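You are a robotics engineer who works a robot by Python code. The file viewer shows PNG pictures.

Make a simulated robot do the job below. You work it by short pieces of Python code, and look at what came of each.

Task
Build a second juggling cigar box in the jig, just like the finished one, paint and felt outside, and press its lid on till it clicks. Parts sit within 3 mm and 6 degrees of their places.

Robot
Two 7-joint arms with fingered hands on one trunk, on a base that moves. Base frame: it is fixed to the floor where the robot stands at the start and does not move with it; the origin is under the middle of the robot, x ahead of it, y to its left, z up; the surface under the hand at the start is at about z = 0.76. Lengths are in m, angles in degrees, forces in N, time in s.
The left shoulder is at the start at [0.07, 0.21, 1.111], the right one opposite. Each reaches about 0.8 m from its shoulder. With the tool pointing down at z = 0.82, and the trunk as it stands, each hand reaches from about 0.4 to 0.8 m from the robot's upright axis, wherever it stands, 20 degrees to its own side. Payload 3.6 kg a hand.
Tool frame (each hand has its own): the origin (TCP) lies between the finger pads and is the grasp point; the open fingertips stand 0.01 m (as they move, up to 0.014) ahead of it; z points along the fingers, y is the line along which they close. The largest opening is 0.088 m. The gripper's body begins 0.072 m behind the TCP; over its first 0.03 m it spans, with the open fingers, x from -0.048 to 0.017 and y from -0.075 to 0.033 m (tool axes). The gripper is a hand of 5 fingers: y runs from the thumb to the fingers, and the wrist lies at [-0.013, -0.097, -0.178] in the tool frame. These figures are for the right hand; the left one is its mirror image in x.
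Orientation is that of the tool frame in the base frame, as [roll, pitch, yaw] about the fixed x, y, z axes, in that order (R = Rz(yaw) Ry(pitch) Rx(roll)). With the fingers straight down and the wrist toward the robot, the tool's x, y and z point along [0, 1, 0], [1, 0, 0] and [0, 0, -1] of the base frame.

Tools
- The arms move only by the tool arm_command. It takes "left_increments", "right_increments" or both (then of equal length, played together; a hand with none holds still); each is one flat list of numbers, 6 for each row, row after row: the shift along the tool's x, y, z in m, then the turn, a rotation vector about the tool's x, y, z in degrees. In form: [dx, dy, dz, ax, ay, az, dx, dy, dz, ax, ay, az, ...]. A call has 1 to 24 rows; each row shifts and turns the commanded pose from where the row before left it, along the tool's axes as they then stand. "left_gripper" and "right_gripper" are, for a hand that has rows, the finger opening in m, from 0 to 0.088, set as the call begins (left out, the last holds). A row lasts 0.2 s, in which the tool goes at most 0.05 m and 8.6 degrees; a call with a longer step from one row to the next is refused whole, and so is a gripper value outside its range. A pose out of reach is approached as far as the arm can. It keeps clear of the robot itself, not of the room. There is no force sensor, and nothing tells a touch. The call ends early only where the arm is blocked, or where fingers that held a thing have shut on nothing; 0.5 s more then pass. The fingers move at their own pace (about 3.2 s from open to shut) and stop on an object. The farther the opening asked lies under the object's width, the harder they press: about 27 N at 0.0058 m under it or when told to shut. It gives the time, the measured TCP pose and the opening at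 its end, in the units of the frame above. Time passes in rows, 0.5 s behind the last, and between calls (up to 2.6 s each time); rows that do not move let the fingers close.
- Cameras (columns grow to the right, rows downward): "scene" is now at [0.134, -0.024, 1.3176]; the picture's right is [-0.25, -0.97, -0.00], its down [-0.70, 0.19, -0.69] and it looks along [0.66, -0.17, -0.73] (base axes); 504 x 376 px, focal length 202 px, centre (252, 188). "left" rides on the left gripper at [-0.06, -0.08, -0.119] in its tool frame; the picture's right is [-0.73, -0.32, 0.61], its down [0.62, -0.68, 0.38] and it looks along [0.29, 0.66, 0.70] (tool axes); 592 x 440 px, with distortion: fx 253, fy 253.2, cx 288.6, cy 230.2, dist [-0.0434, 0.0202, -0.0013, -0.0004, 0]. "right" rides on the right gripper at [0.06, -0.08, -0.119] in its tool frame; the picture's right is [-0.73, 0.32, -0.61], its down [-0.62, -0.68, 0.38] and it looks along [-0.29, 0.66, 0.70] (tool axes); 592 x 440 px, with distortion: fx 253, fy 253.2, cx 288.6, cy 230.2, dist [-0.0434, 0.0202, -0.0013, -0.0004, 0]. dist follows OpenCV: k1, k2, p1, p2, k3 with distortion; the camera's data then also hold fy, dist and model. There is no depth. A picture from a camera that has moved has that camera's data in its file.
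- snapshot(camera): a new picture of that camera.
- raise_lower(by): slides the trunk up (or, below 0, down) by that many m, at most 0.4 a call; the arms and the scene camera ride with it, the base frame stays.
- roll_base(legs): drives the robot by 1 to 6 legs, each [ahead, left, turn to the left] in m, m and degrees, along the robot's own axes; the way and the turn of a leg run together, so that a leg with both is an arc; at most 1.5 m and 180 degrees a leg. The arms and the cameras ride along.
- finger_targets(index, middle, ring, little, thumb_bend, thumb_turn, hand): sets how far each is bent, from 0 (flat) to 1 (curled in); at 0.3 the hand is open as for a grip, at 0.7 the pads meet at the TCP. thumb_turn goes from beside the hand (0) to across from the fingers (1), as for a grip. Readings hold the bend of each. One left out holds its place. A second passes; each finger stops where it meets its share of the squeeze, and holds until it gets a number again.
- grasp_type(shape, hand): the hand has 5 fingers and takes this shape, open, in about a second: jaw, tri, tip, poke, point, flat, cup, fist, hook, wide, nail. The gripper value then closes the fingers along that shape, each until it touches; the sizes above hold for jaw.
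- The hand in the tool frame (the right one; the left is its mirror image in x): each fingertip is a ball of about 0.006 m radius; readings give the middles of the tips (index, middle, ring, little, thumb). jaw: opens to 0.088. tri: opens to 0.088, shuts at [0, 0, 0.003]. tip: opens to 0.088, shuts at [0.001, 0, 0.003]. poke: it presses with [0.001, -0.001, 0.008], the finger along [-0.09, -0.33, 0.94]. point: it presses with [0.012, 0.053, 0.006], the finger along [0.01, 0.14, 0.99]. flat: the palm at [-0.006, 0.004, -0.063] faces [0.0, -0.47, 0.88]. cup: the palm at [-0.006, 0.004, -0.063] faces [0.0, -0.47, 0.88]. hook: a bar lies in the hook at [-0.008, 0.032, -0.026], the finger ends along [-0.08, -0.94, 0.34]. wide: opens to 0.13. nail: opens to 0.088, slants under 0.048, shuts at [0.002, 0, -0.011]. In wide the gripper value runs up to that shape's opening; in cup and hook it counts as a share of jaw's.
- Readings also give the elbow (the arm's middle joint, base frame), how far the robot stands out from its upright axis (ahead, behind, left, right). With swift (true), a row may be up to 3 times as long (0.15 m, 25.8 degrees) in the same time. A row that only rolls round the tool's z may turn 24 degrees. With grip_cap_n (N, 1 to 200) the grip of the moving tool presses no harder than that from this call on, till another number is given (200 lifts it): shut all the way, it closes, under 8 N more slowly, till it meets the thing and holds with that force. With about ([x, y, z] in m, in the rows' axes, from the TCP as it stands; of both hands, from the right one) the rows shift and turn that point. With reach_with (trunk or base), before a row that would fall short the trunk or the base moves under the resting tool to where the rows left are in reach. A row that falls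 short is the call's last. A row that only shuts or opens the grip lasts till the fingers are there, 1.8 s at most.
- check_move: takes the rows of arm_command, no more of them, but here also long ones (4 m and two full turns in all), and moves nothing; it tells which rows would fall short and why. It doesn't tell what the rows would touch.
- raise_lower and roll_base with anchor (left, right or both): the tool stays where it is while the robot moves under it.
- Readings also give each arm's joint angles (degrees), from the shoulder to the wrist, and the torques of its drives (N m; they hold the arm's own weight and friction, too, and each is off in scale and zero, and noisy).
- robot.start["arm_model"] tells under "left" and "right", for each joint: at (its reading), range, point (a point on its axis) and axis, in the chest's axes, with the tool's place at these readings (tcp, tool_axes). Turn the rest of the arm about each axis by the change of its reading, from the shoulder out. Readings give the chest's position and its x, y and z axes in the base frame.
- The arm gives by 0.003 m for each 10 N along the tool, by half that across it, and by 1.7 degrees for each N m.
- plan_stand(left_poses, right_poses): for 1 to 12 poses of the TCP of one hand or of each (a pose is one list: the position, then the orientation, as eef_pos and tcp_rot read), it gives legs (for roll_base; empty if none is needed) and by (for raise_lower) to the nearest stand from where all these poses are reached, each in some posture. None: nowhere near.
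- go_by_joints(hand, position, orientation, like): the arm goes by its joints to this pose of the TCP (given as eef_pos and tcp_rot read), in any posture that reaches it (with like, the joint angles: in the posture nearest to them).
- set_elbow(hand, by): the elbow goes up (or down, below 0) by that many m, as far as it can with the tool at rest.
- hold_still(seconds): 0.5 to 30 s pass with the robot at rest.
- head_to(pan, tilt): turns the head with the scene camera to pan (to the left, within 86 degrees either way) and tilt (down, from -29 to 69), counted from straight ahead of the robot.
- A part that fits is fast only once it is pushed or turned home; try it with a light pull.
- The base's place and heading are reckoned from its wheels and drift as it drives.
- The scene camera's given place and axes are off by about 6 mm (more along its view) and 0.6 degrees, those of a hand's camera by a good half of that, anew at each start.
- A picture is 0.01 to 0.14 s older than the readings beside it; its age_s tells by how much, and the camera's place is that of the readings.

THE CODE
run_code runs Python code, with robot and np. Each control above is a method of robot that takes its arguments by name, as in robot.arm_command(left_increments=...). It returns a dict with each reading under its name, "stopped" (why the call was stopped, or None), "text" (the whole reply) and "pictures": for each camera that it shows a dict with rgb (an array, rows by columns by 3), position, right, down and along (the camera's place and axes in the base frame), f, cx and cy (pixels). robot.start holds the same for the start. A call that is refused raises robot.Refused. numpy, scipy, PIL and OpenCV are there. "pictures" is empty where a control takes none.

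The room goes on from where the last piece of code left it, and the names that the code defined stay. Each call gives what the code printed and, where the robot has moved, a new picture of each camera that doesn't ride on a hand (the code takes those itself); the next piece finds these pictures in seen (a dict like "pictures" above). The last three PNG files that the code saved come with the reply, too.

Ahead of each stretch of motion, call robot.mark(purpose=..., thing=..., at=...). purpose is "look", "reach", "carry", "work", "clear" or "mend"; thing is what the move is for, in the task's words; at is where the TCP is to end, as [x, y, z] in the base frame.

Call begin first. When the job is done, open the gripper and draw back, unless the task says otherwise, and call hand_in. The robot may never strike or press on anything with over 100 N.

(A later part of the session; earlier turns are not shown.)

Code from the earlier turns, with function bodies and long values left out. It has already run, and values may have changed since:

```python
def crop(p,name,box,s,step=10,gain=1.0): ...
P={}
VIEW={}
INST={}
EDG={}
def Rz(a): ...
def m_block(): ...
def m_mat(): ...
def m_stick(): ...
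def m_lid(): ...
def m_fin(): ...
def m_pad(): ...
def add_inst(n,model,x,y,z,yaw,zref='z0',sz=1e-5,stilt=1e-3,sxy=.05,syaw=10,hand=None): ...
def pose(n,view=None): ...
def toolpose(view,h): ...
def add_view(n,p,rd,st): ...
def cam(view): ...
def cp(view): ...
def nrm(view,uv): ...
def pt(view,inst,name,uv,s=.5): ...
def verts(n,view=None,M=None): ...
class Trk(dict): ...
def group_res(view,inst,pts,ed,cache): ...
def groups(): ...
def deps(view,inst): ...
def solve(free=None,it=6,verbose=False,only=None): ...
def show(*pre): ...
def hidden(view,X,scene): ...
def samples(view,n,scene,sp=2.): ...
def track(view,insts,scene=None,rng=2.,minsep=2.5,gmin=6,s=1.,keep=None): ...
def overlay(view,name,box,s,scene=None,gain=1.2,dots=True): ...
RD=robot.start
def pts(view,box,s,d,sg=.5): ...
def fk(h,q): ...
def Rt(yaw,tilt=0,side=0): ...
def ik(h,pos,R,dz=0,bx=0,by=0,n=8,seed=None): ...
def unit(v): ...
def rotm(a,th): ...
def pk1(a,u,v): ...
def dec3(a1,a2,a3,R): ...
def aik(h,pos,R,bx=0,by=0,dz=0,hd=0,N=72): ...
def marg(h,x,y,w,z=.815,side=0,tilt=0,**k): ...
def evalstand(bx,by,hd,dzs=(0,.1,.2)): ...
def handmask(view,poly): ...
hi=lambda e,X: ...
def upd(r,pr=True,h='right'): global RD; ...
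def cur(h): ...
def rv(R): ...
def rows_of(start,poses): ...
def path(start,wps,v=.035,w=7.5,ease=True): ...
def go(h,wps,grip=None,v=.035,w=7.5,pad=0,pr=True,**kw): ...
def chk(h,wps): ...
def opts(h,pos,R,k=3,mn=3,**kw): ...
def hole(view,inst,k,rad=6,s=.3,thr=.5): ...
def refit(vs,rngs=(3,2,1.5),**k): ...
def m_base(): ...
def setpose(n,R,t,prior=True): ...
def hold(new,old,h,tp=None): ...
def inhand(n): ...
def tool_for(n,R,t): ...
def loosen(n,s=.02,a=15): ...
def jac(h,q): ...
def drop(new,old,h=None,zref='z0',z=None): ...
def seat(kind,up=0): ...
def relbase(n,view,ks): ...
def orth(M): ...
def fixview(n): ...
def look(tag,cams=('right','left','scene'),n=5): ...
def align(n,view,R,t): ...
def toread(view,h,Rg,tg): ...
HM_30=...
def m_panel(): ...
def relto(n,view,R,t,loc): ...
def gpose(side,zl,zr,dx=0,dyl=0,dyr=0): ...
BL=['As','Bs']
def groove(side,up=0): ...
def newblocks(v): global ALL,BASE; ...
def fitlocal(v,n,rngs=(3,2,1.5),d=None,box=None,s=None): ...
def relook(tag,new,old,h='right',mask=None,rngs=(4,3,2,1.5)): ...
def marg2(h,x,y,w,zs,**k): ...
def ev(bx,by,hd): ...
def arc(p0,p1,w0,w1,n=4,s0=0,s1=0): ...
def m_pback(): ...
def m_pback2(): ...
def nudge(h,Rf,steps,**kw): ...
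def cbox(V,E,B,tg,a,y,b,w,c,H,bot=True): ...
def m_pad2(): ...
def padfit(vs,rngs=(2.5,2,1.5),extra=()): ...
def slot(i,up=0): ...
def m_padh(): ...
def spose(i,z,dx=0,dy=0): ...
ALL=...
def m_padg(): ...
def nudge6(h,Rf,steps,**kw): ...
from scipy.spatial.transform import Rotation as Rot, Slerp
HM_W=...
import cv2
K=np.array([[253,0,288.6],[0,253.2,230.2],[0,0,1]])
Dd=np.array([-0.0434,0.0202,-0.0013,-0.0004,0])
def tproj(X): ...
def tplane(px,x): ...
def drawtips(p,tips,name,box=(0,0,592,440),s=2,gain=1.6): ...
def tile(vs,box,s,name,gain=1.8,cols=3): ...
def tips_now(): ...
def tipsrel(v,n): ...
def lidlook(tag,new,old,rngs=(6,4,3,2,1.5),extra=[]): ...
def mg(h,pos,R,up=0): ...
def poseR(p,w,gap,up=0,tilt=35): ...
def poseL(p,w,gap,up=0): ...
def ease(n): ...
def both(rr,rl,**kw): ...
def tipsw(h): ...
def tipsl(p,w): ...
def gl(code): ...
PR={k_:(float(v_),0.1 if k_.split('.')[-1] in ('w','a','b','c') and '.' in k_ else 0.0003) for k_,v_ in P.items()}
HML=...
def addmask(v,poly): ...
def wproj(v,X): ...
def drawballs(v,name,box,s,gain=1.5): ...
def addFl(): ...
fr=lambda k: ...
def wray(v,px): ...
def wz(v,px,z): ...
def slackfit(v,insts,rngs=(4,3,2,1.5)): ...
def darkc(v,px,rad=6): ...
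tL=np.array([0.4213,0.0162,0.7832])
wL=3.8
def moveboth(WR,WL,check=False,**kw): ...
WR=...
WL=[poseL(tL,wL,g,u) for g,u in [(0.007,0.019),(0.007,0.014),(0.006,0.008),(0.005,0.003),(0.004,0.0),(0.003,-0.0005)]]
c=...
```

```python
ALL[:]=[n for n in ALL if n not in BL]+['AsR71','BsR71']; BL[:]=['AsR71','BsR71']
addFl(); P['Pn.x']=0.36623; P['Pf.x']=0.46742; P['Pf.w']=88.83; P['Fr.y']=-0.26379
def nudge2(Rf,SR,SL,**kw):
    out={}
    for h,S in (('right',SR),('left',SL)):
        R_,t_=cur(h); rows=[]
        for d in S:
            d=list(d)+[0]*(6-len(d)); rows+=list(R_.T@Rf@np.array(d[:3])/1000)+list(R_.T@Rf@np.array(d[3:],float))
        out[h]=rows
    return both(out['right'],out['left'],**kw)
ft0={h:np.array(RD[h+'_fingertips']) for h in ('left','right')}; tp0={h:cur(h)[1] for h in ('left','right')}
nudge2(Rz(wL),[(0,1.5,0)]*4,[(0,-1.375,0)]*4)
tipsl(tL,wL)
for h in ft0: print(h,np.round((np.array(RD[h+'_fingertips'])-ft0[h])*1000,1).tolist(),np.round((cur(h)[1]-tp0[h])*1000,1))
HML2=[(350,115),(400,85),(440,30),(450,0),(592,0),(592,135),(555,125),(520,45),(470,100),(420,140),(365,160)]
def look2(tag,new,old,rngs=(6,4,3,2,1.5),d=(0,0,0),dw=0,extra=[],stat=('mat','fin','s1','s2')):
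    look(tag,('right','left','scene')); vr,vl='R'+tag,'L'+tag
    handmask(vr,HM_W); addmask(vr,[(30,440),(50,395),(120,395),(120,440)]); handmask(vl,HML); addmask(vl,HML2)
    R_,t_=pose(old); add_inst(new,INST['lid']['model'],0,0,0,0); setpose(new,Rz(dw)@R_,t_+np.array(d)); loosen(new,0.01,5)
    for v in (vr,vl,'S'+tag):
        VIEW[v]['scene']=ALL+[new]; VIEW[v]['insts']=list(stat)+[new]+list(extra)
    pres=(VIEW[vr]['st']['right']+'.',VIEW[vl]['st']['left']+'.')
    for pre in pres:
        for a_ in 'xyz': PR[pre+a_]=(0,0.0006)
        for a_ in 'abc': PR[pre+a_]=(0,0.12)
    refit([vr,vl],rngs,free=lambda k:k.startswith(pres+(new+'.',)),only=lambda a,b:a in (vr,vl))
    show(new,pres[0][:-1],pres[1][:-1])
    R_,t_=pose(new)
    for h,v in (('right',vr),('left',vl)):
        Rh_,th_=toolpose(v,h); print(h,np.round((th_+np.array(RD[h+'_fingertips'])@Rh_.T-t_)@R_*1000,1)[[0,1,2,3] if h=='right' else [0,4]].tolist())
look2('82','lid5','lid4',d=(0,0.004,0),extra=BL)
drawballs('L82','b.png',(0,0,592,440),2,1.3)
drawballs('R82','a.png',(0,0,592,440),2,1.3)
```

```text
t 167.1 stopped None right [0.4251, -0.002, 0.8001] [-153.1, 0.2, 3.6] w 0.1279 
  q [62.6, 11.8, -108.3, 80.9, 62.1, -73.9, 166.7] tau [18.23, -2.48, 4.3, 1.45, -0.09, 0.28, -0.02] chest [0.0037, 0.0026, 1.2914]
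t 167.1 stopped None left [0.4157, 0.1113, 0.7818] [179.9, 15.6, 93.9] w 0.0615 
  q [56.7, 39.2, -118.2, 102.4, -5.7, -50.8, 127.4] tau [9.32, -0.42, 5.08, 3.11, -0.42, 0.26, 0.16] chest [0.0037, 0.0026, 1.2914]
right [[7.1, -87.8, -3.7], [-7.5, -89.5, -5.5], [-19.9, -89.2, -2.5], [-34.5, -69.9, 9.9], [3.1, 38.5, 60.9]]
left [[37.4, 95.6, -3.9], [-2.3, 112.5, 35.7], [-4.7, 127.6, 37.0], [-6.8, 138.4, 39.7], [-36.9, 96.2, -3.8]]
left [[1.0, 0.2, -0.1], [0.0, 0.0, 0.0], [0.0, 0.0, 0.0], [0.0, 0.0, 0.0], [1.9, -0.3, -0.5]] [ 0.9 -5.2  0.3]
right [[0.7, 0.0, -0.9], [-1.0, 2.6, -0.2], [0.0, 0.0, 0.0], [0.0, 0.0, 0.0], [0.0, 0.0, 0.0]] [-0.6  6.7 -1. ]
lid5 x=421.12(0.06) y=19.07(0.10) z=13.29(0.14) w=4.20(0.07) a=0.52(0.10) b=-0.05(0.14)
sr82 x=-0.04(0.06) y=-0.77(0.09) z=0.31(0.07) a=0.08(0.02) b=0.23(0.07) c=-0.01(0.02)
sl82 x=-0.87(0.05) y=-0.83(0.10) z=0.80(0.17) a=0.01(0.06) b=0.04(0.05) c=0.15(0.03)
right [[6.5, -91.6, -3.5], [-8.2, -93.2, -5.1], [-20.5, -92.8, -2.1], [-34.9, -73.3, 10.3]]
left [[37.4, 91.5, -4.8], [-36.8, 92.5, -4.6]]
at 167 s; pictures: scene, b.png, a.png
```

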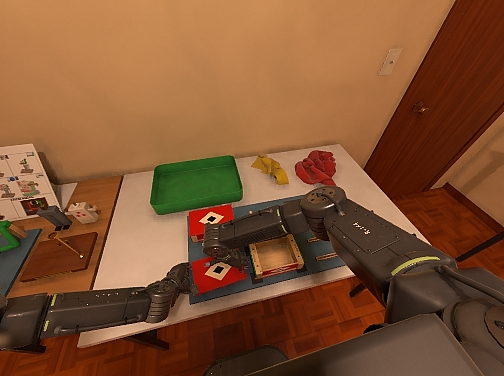

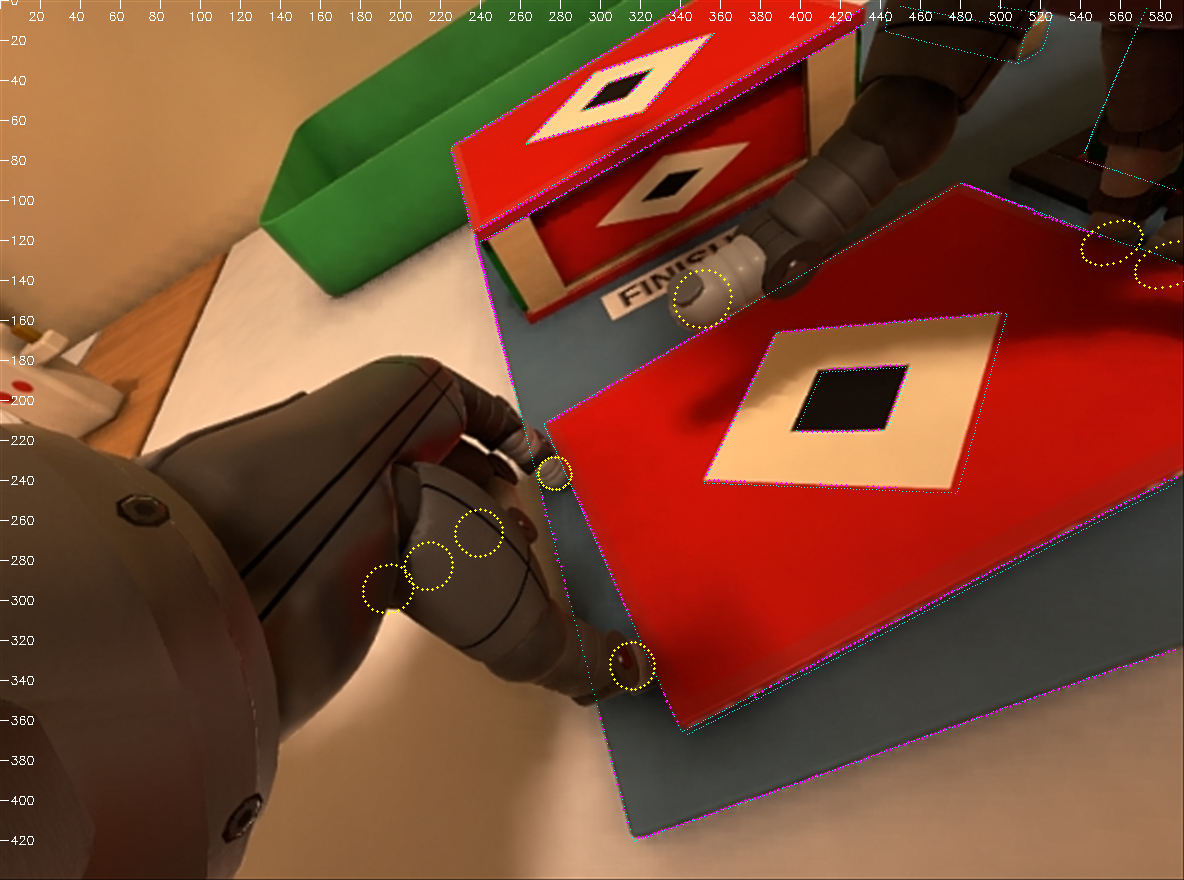

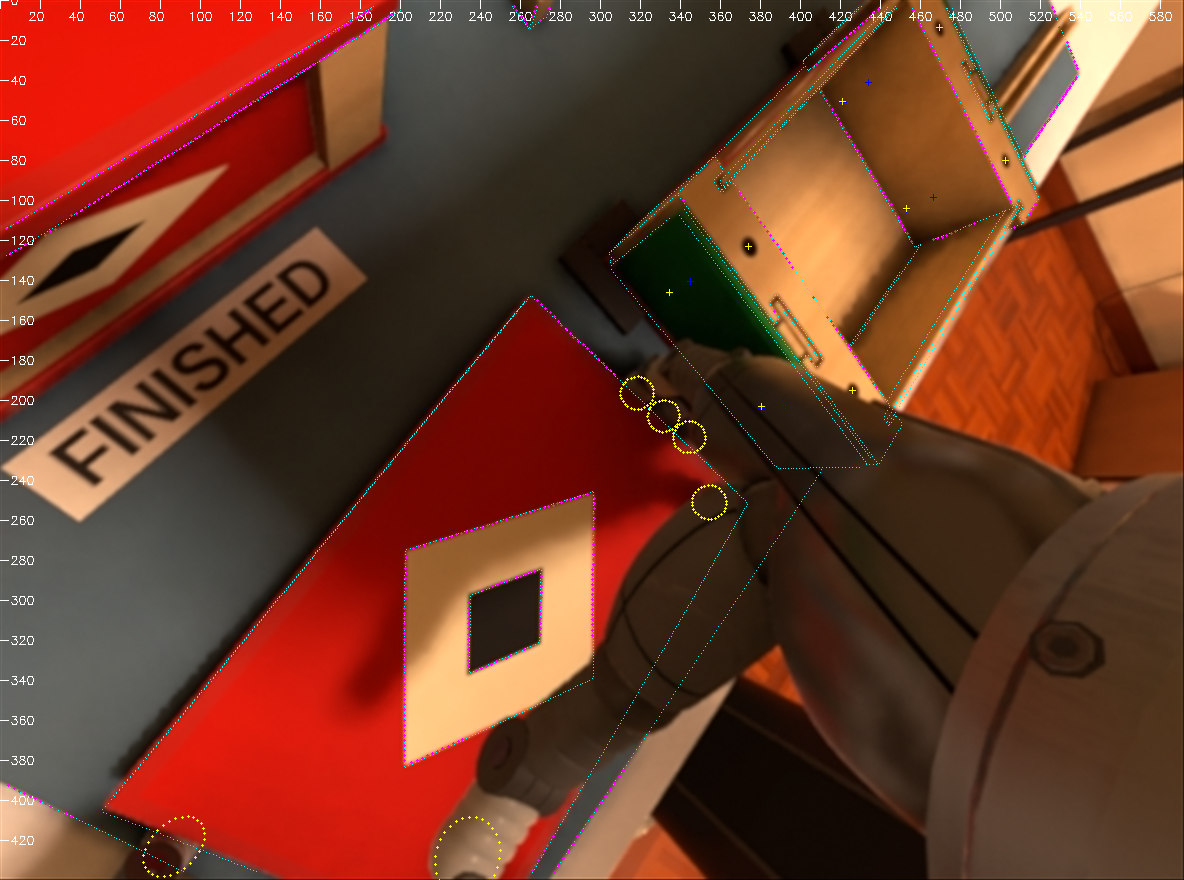

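```python
robot.mark(purpose='carry',thing='lid',at=[0.419,-0.206,0.845])
S=[(0,0,2),(0,0,4),(0,0,5),(0,0,4)]
nudge2(Rz(wL),[(0,0.25,d[2]) for d in S],[(0,0,d[2]) for d in S])
look2('83','lid6','lid5',d=(0,0,0.015),extra=BL)
drawballs('L83','b.png',(0,0,592,440),2,1.3)
drawballs('R83','a.png',(0,0,592,440),2,1.3)
```

```text
t 168.5 stopped None right [0.4258, -0.003, 0.8149] [-153.1, 0.2, 3.6] w 0.128 
  q [63.9, 12.8, -107.4, 83.7, 62.6, -75.7, 167.5] tau [19.2, -2.02, 4.62, 1.8, -0.02, 0.36, -0.05] chest [0.004, 0.0026, 1.2914]
t 168.5 stopped None left [0.4142, 0.1109, 0.7964] [-179.9, 15.7, 94.0] w 0.0622 
  q [58.0, 40.7, -117.9, 105.9, -4.3, -52.4, 125.8] tau [10.08, 0.74, 4.92, 3.7, -0.44, 0.51, 0.13] chest [0.004, 0.0026, 1.2914]
lid6 x=421.01(0.07) y=18.65(0.11) z=28.10(0.16) w=4.41(0.06) a=0.77(0.10) b=1.14(0.14)
sr83 x=-0.34(0.07) y=-0.46(0.10) z=-0.68(0.10) a=0.07(0.03) b=0.29(0.07) c=-0.08(0.02)
sl83 x=-0.29(0.05) y=0.15(0.11) z=1.05(0.17) a=0.08(0.06) b=0.00(0.05) c=0.12(0.04)
right [[6.4, -91.3, -3.4], [-8.2, -92.8, -5.3], [-20.7, -92.3, -2.5], [-35.2, -72.7, 9.5]]
left [[37.2, 92.1, -4.7], [-38.1, 91.8, -5.0]]
at 169 s; pictures: scene, b.png, a.png
```

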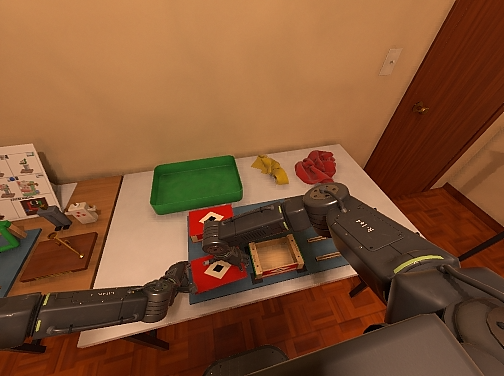

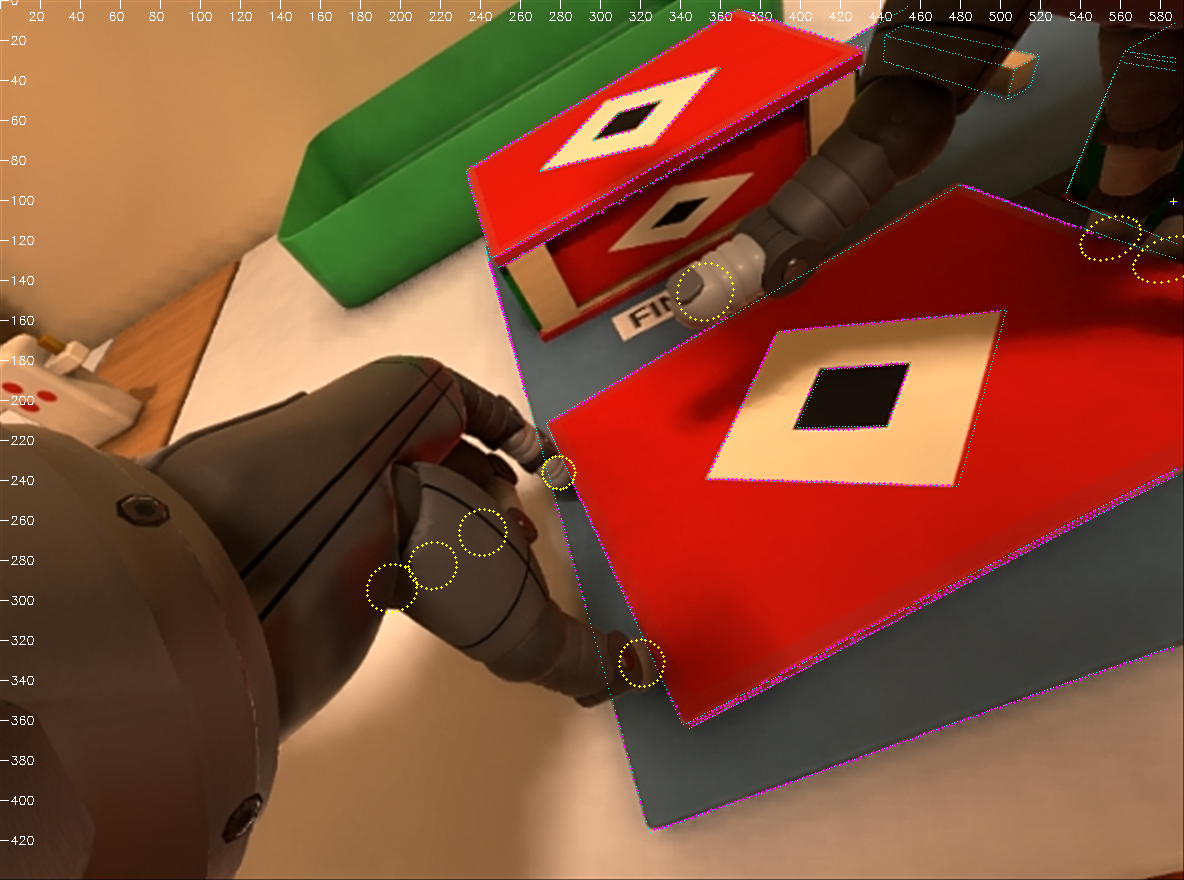

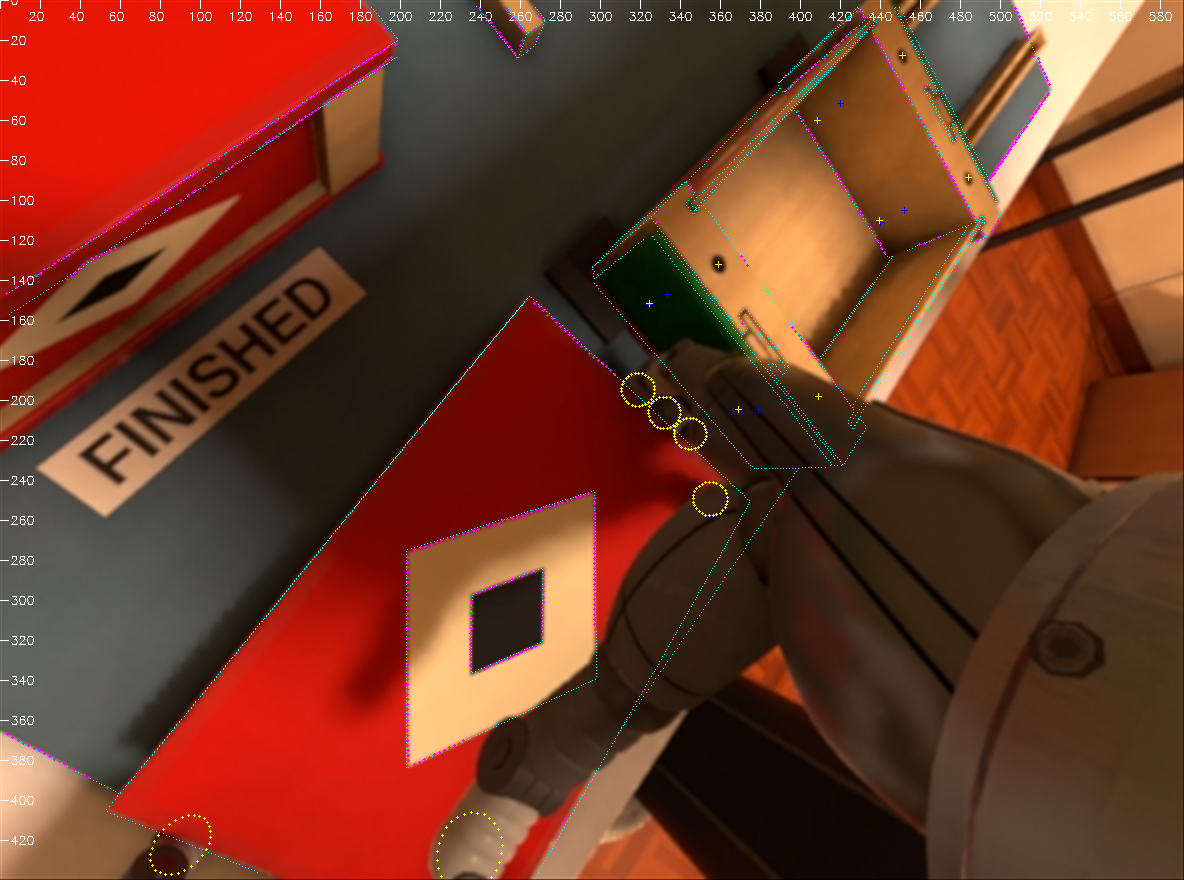

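```python
upd(robot.raise_lower(by=0.044)); upd(RD,h='left')
R6,t6=pose('lid6')
dz=(cur('right')[1][2]-0.8149+cur('left')[1][2]-0.7964)/2; print(dz)
t6=t6+np.array([0,0,dz])
def rigid(R0,t0,poses):
    W={}
    for h in ('right','left'):
        Rh_,th_=cur(h); W[h]=[(R@R0.T@Rh_, t+R@R0.T@(th_-t0)) for R,t in poses]
    return W['right'],W['left']
TG=np.array([0.4169,-0.1852,0.8209+0.0051]); RG=Rz(-1.1)
sl=Slerp([0,1],Rot.from_matrix(np.array([R6,RG])))
t1=TG+np.array([0,0,0.0135])
poses=[]
for s in ease(18):
    s=min(s,1); t=t6+(t1-t6)*s; t[2]=t6[2]+(t1[2]-t6[2])*s**6; poses.append((sl(s**2).as_matrix(),t))
WR,WL=rigid(R6,t6,poses)
print([mg('right',t,R)[0] for R,t in WR]); print([mg('left',t,R)[0] for R,t in WL])
print(moveboth(WR,WL,True)[:300])
look2('84','lid7','lid6',d=(0,0,dz),extra=BL)
drawballs('L84','b.png',(0,0,592,440),2,1.3)
```

```text
t 169.8 stopped None right [0.4258, -0.0024, 0.8586] [-153.1, 0.2, 3.6] w 0.128 
  q [64.2, 12.7, -107.9, 83.8, 62.9, -75.4, 167.7] tau [19.3, -1.88, 4.58, 1.94, -0.03, 0.31, -0.01] chest [0.0042, 0.0005, 1.334]
t 169.8 stopped None left [0.4156, 0.1117, 0.8412] [-179.9, 15.7, 94.0] w 0.0608 
  q [58.5, 40.7, -118.4, 106.0, -4.3, -52.3, 126.3] tau [9.94, 0.59, 4.97, 3.03, -0.49, 0.54, 0.21] chest [0.0042, 0.0005, 1.334]
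0.04425000000000001
[5, 5, 5, 5, 6, 6, 7, 7, 8, 8, 9, 9, 10, 10, 11, 11, 12, 12]
[30, 29, 28, 27, 26, 25, 24, 23, 22, 22, 22, 21, 22, 22, 22, 23, 23, 23]
every row is in reach
left fingertips at the last pose, as now bent (base frame): [[0.455, -0.095, 0.835], [0.414, -0.075, 0.873], [0.413, -0.059, 0.875], [0.411, -0.049, 0.877], [0.381, -0.092, 0.834]]
right fingertips at the last pose, as now bent (base frame): [[0.423, -0.277, 0.836], [0.409, -0.
lid7 x=421.25(0.09) y=18.53(0.11) z=71.32(0.20) w=4.32(0.06) a=0.90(0.10) b=1.01(0.15)
sr84 x=-0.26(0.07) y=-0.80(0.09) z=-0.34(0.14) a=0.13(0.03) b=0.11(0.05) c=-0.10(0.02)
sl84 x=-1.45(0.08) y=-0.60(0.12) z=0.05(0.20) a=0.07(0.06) b=-0.07(0.06) c=0.10(0.04)
right [[6.4, -91.2, -2.9], [-8.2, -92.8, -4.9], [-20.6, -92.3, -2.1], [-35.2, -72.6, 9.9]]
left [[36.7, 92.5, -4.6], [-37.5, 92.0, -5.1]]
at 170 s; pictures: scene, b.png
```

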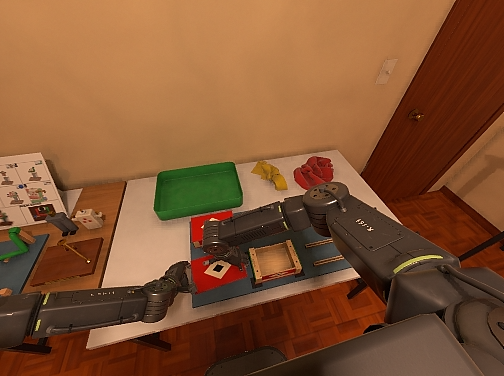

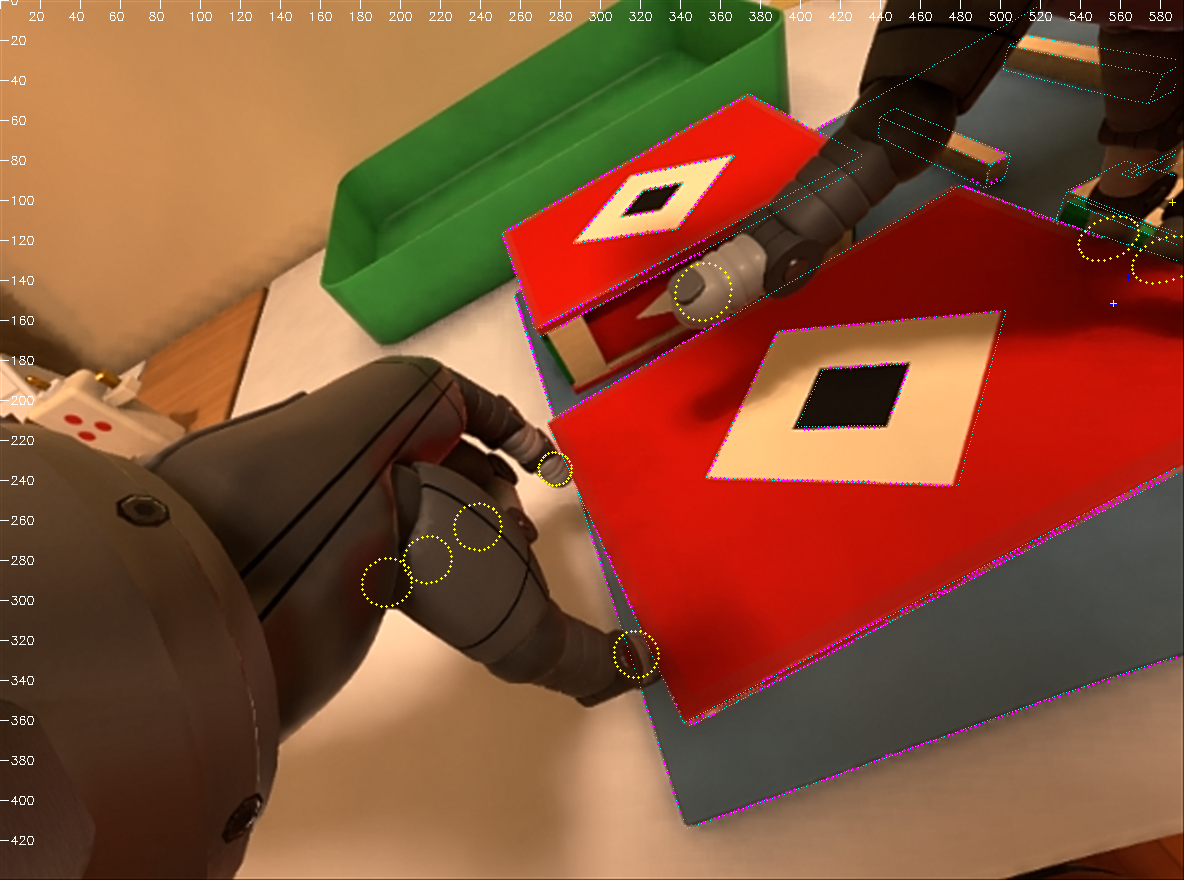

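```python
moveboth(WR,WL)
add_inst('lidT',INST['lid']['model'],TG[0],TG[1],TG[2]-P['z0'],-1.1)
look2('85','lid8','lidT',d=(0,0,0.0135),extra=BL)
def liderr(n):
    R_,t_=pose(n); o=[]
    for sx,sy in ((1,1),(-1,1),(1,-1),(-1,-1)):
        p=np.array([sx*0.031,sy*0.0739,-0.0131]); o.append(np.round(RG.T@((t_+R_@p)-(TG+RG@p))*1000,1).tolist())
    print('pins far-left, near-left, far-right, near-right',o)
liderr('lid8')
drawballs('L85','b.png',(0,0,592,440),2,1.3)
drawballs('R85','a.png',(0,0,592,440),2,1.3)
overlay('S85','c.png',(230,225,320,300),12,gain=1.3)
```

```text
t 174.0 stopped None right [0.4199, -0.2083, 0.8562] [-153.6, -1.1, -1.7] w 0.1279 
  q [68.5, 43.7, -115.0, 99.5, 58.2, -64.9, 162.4] tau [17.3, 0.9, 4.21, 1.66, -0.23, 0.29, -0.06] chest [0.0052, -0.0018, 1.3348]
t 174.0 stopped None left [0.4178, -0.094, 0.839] [178.7, 16.5, 88.2] w 0.0642 
  q [54.6, 8.1, -113.7, 86.2, 5.5, -59.9, 121.9] tau [9.97, -4.11, 5.24, 3.18, -0.44, 0.5, 0.1] chest [0.0052, -0.0018, 1.3348]
lid8 x=418.65(0.14) y=-185.93(0.15) z=65.63(0.23) w=-2.03(0.11) a=-0.40(0.10) b=-8.67(0.18)
sr85 x=0.94(0.16) y=-0.27(0.15) z=-0.56(0.21) a=0.05(0.05) b=0.16(0.07) c=-0.14(0.04)
sl85 x=-0.40(0.07) y=-0.20(0.16) z=0.59(0.24) a=0.06(0.05) b=0.02(0.05) c=0.07(0.04)
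right [[8.0, -91.6, -2.3], [-6.7, -93.4, -2.1], [-18.6, -93.2, 2.5], [-31.6, -73.9, 16.7]]
left [[34.4, 91.3, -4.2], [-43.3, 89.5, 6.8]]
pins far-left, near-left, far-right, near-right [[4.6, -1.3, 14.8], [5.3, -0.4, 5.4], [2.1, -1.3, 15.8], [2.9, -0.3, 6.5]]
at 174 s; pictures: scene, b.png, a.png, c.png
```

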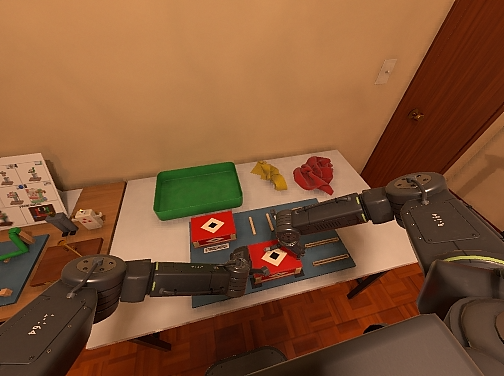

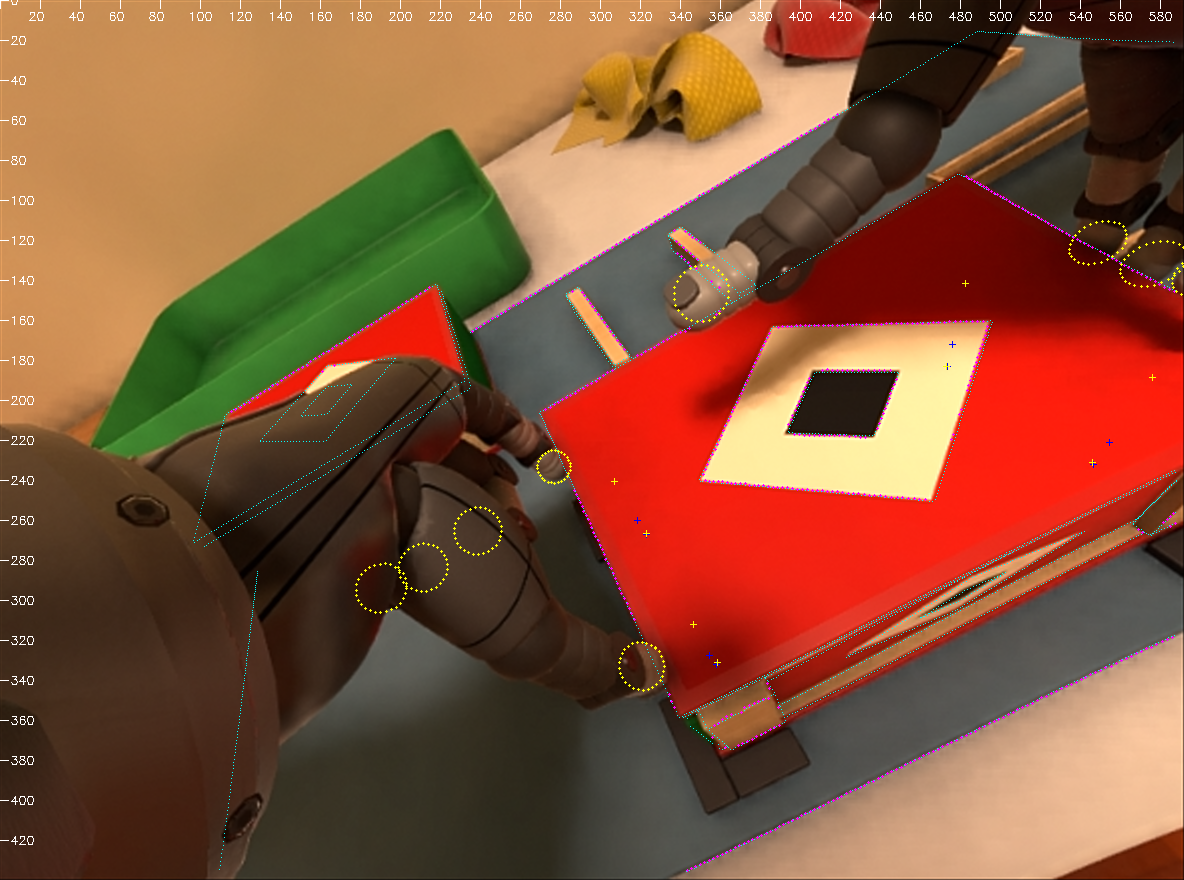

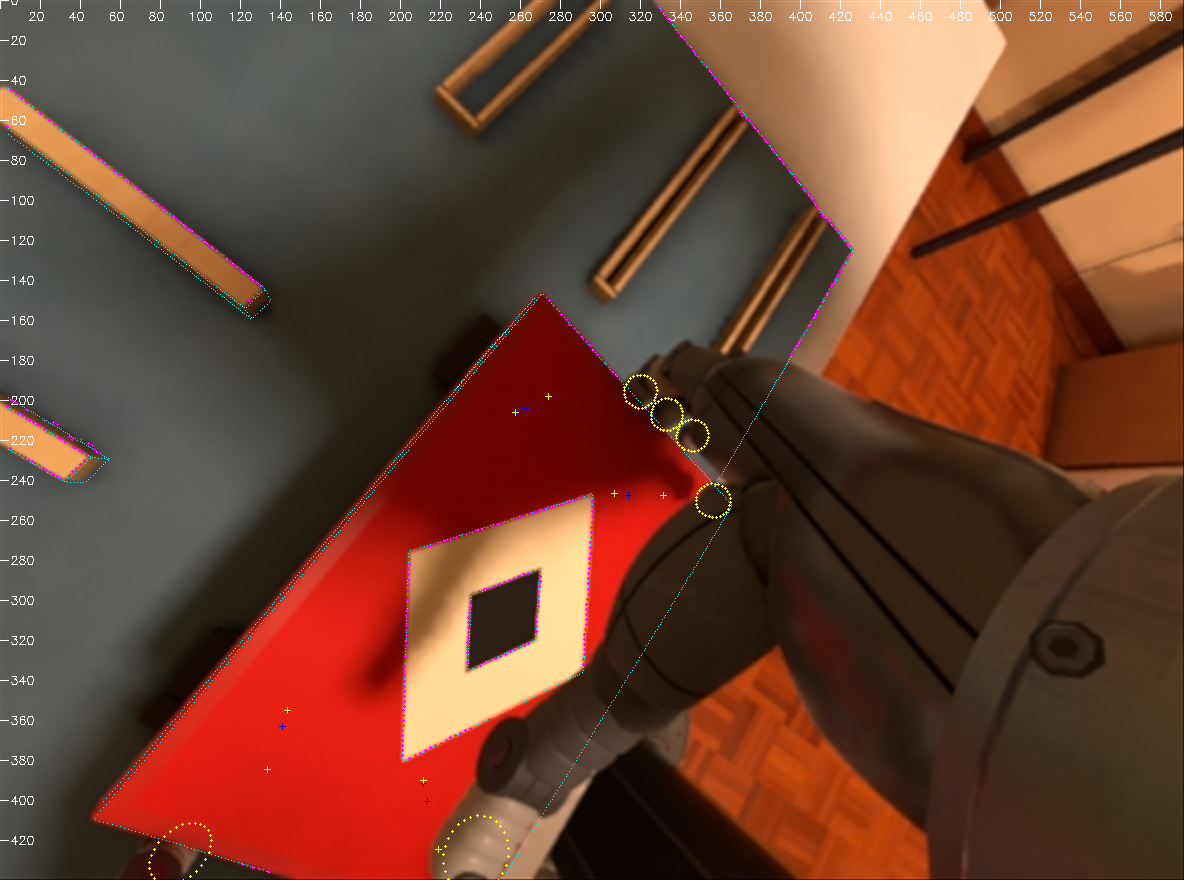

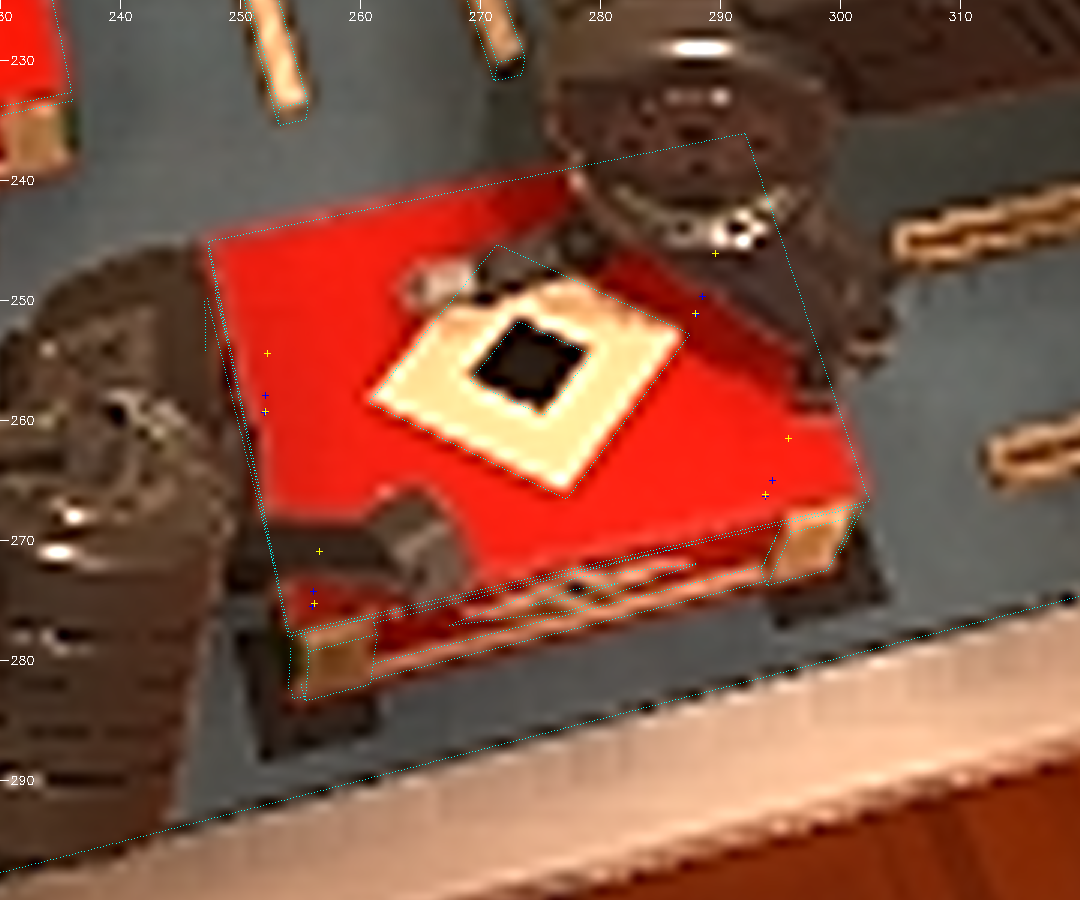

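```python
crop(VIEW['L85'],'a.png',(290,290,430,410),8,gain=1.6)
overlay('L85','b.png',(290,290,430,410),8,gain=1.6)
overlay('L85','c.png',(472,200,592,310),8,gain=1.8)
print(RD['left_fingertips'],RD['right_fingertips'])
```

```text
[[0.0005, 0.0393, 0.0029], [0.0066, -0.0029, -0.0404], [0.0217, -0.0059, -0.0464], [0.0313, -0.0074, -0.0521], [-0.0006, -0.0392, 0.0023]] [[0.0048, 0.0712, -0.013], [-0.0098, 0.0736, -0.0122], [-0.0222, 0.072, -0.0147], [-0.0369, 0.0492, -0.017], [0.0002, -0.0707, -0.0135]]
at 174 s; pictures: a.png, b.png, c.png
```

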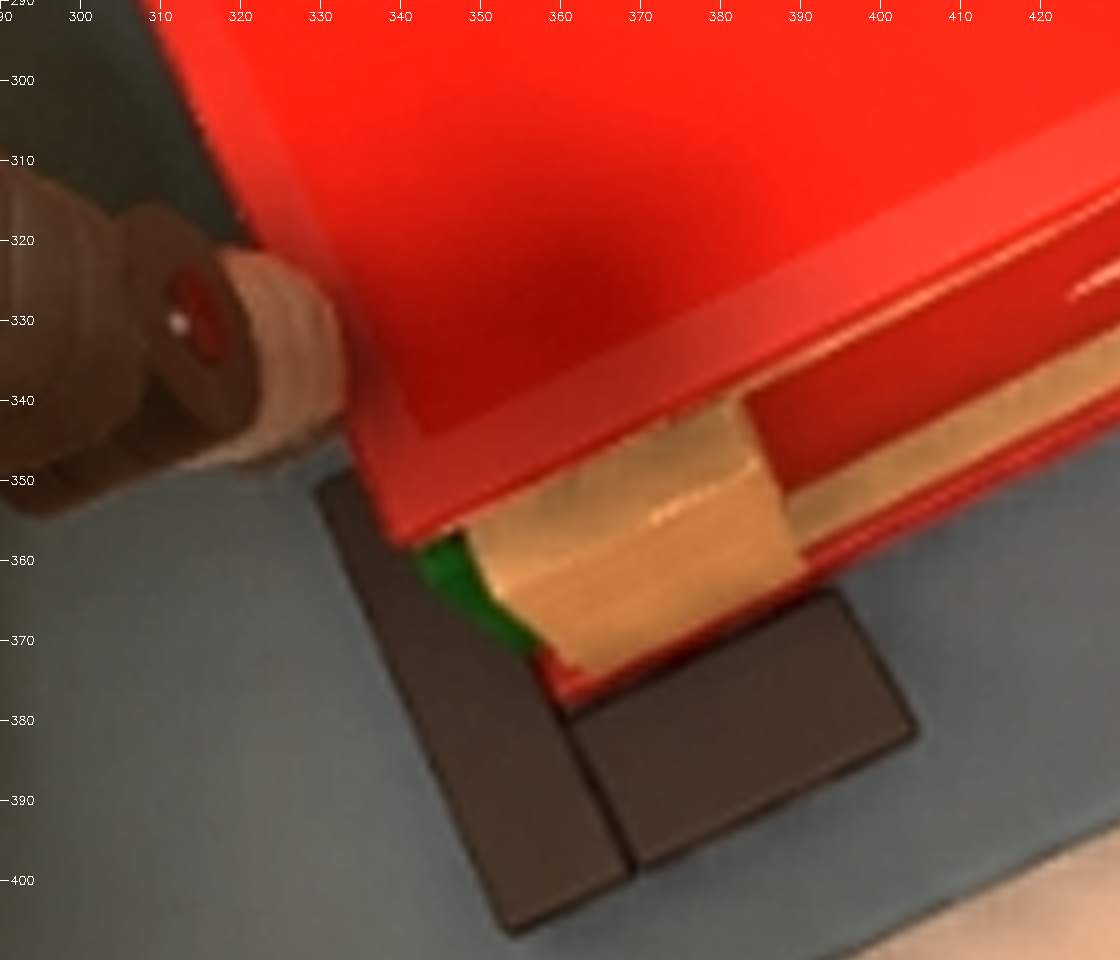

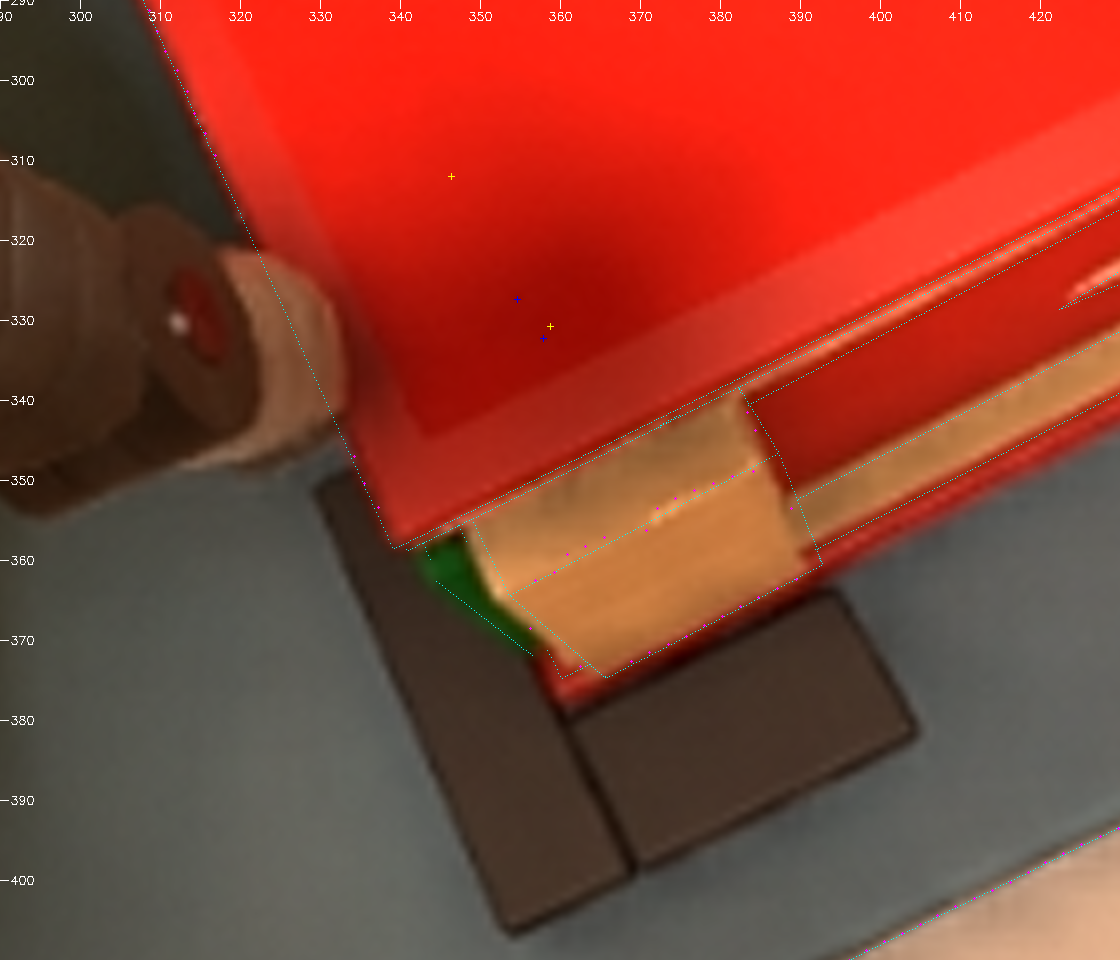

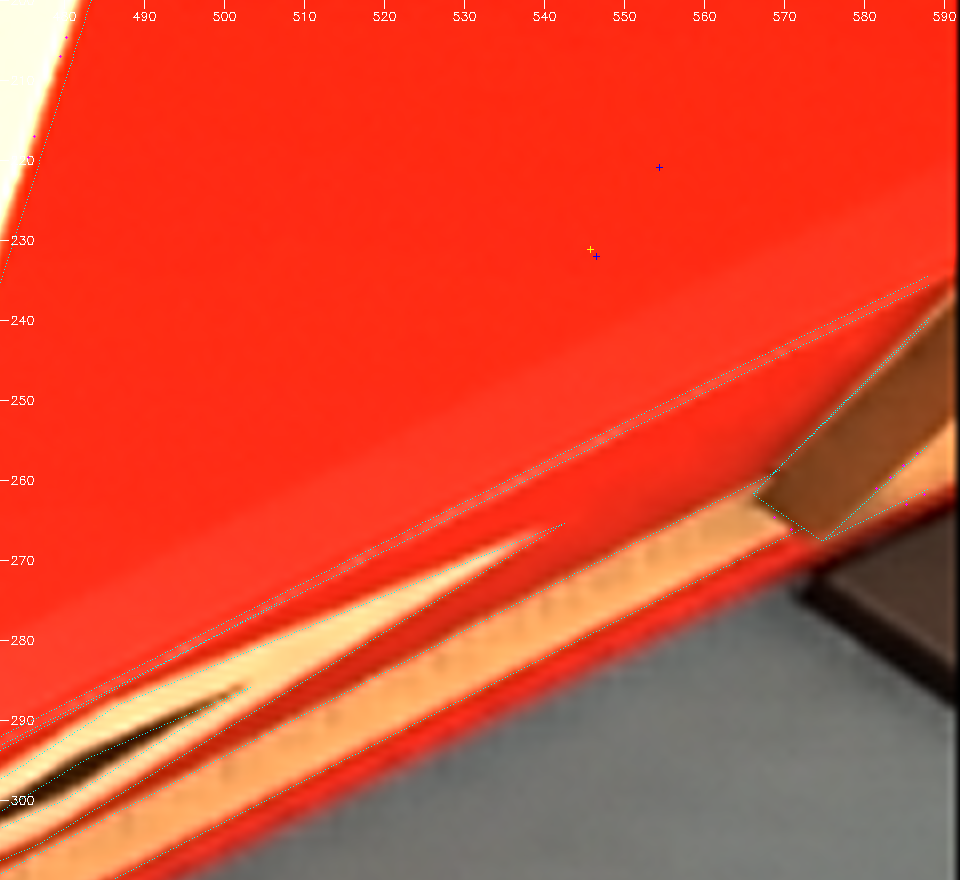

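```python
PNEAR=np.array([-0.031,0,-0.0131])
def lidpose(tilt,zoff,dx=0,dy=0):
    R=RG@Rot.from_euler('y',tilt,degrees=True).as_matrix()
    return R,TG+RG@(PNEAR+np.array([dx,dy,zoff]))-R@PNEAR
def interp(A,B,ss):
    sl_=Slerp([0,1],Rot.from_matrix(np.array([A[0],B[0]]))); return [(sl_(s).as_matrix(),A[1]+(B[1]-A[1])*s) for s in ss]
A=pose('lid8'); B=lidpose(-7.0,0.0068,0.0003,0.0002)
print(np.round((B[1]-A[1])*1000,1))
WR,WL=rigid(*A,interp(A,B,(0.25,0.55,0.85,1)))
moveboth(WR,WL)
setpose('lidT',*B)
look2('86','lid9','lidT',extra=BL); liderr('lid9')
drawballs('L86','b.png',(0,0,592,440),2,1.3)
overlay('L86','c.png',(290,290,430,410),6,gain=1.6)
```

```text
[-3.3  1.  -0. ]
t 175.5 stopped None right [0.4173, -0.2077, 0.8545] [-153.5, 0.5, -0.9] w 0.128 
  q [68.5, 43.5, -114.9, 99.0, 60.1, -65.2, 160.3] tau [16.9, -0.12, 4.32, 1.69, -0.03, 0.35, -0.04] chest [0.0053, -0.0019, 1.3348]
t 175.5 stopped None left [0.4147, -0.0924, 0.8381] [-179.8, 16.0, 89.4] w 0.0623 
  q [54.7, 8.1, -113.2, 86.8, 7.7, -60.8, 121.0] tau [9.59, -4.54, 5.02, 3.56, -0.31, 0.66, 0.1] chest [0.0053, -0.0019, 1.3348]
lid9 x=414.33(0.12) y=-185.05(0.15) z=64.61(0.25) w=-0.43(0.10) a=-0.81(0.09) b=-7.84(0.17)
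sr86 x=1.12(0.15) y=0.79(0.15) z=0.24(0.22) a=-0.03(0.05) b=0.19(0.07) c=-0.26(0.04)
sl86 x=-0.51(0.09) y=-0.15(0.16) z=1.01(0.25) a=0.16(0.04) b=0.13(0.06) c=0.04(0.04)
right [[7.6, -91.5, -2.6], [-7.1, -93.1, -2.2], [-18.9, -92.7, 2.5], [-31.4, -73.4, 17.0]]
left [[34.6, 91.2, -2.2], [-38.1, 90.1, 7.9]]
pins far-left, near-left, far-right, near-right [[-1.9, 0.3, 12.8], [-1.3, -0.5, 4.3], [-0.3, 0.3, 14.9], [0.3, -0.4, 6.4]]
at 175 s; pictures: scene, b.png, c.png
```

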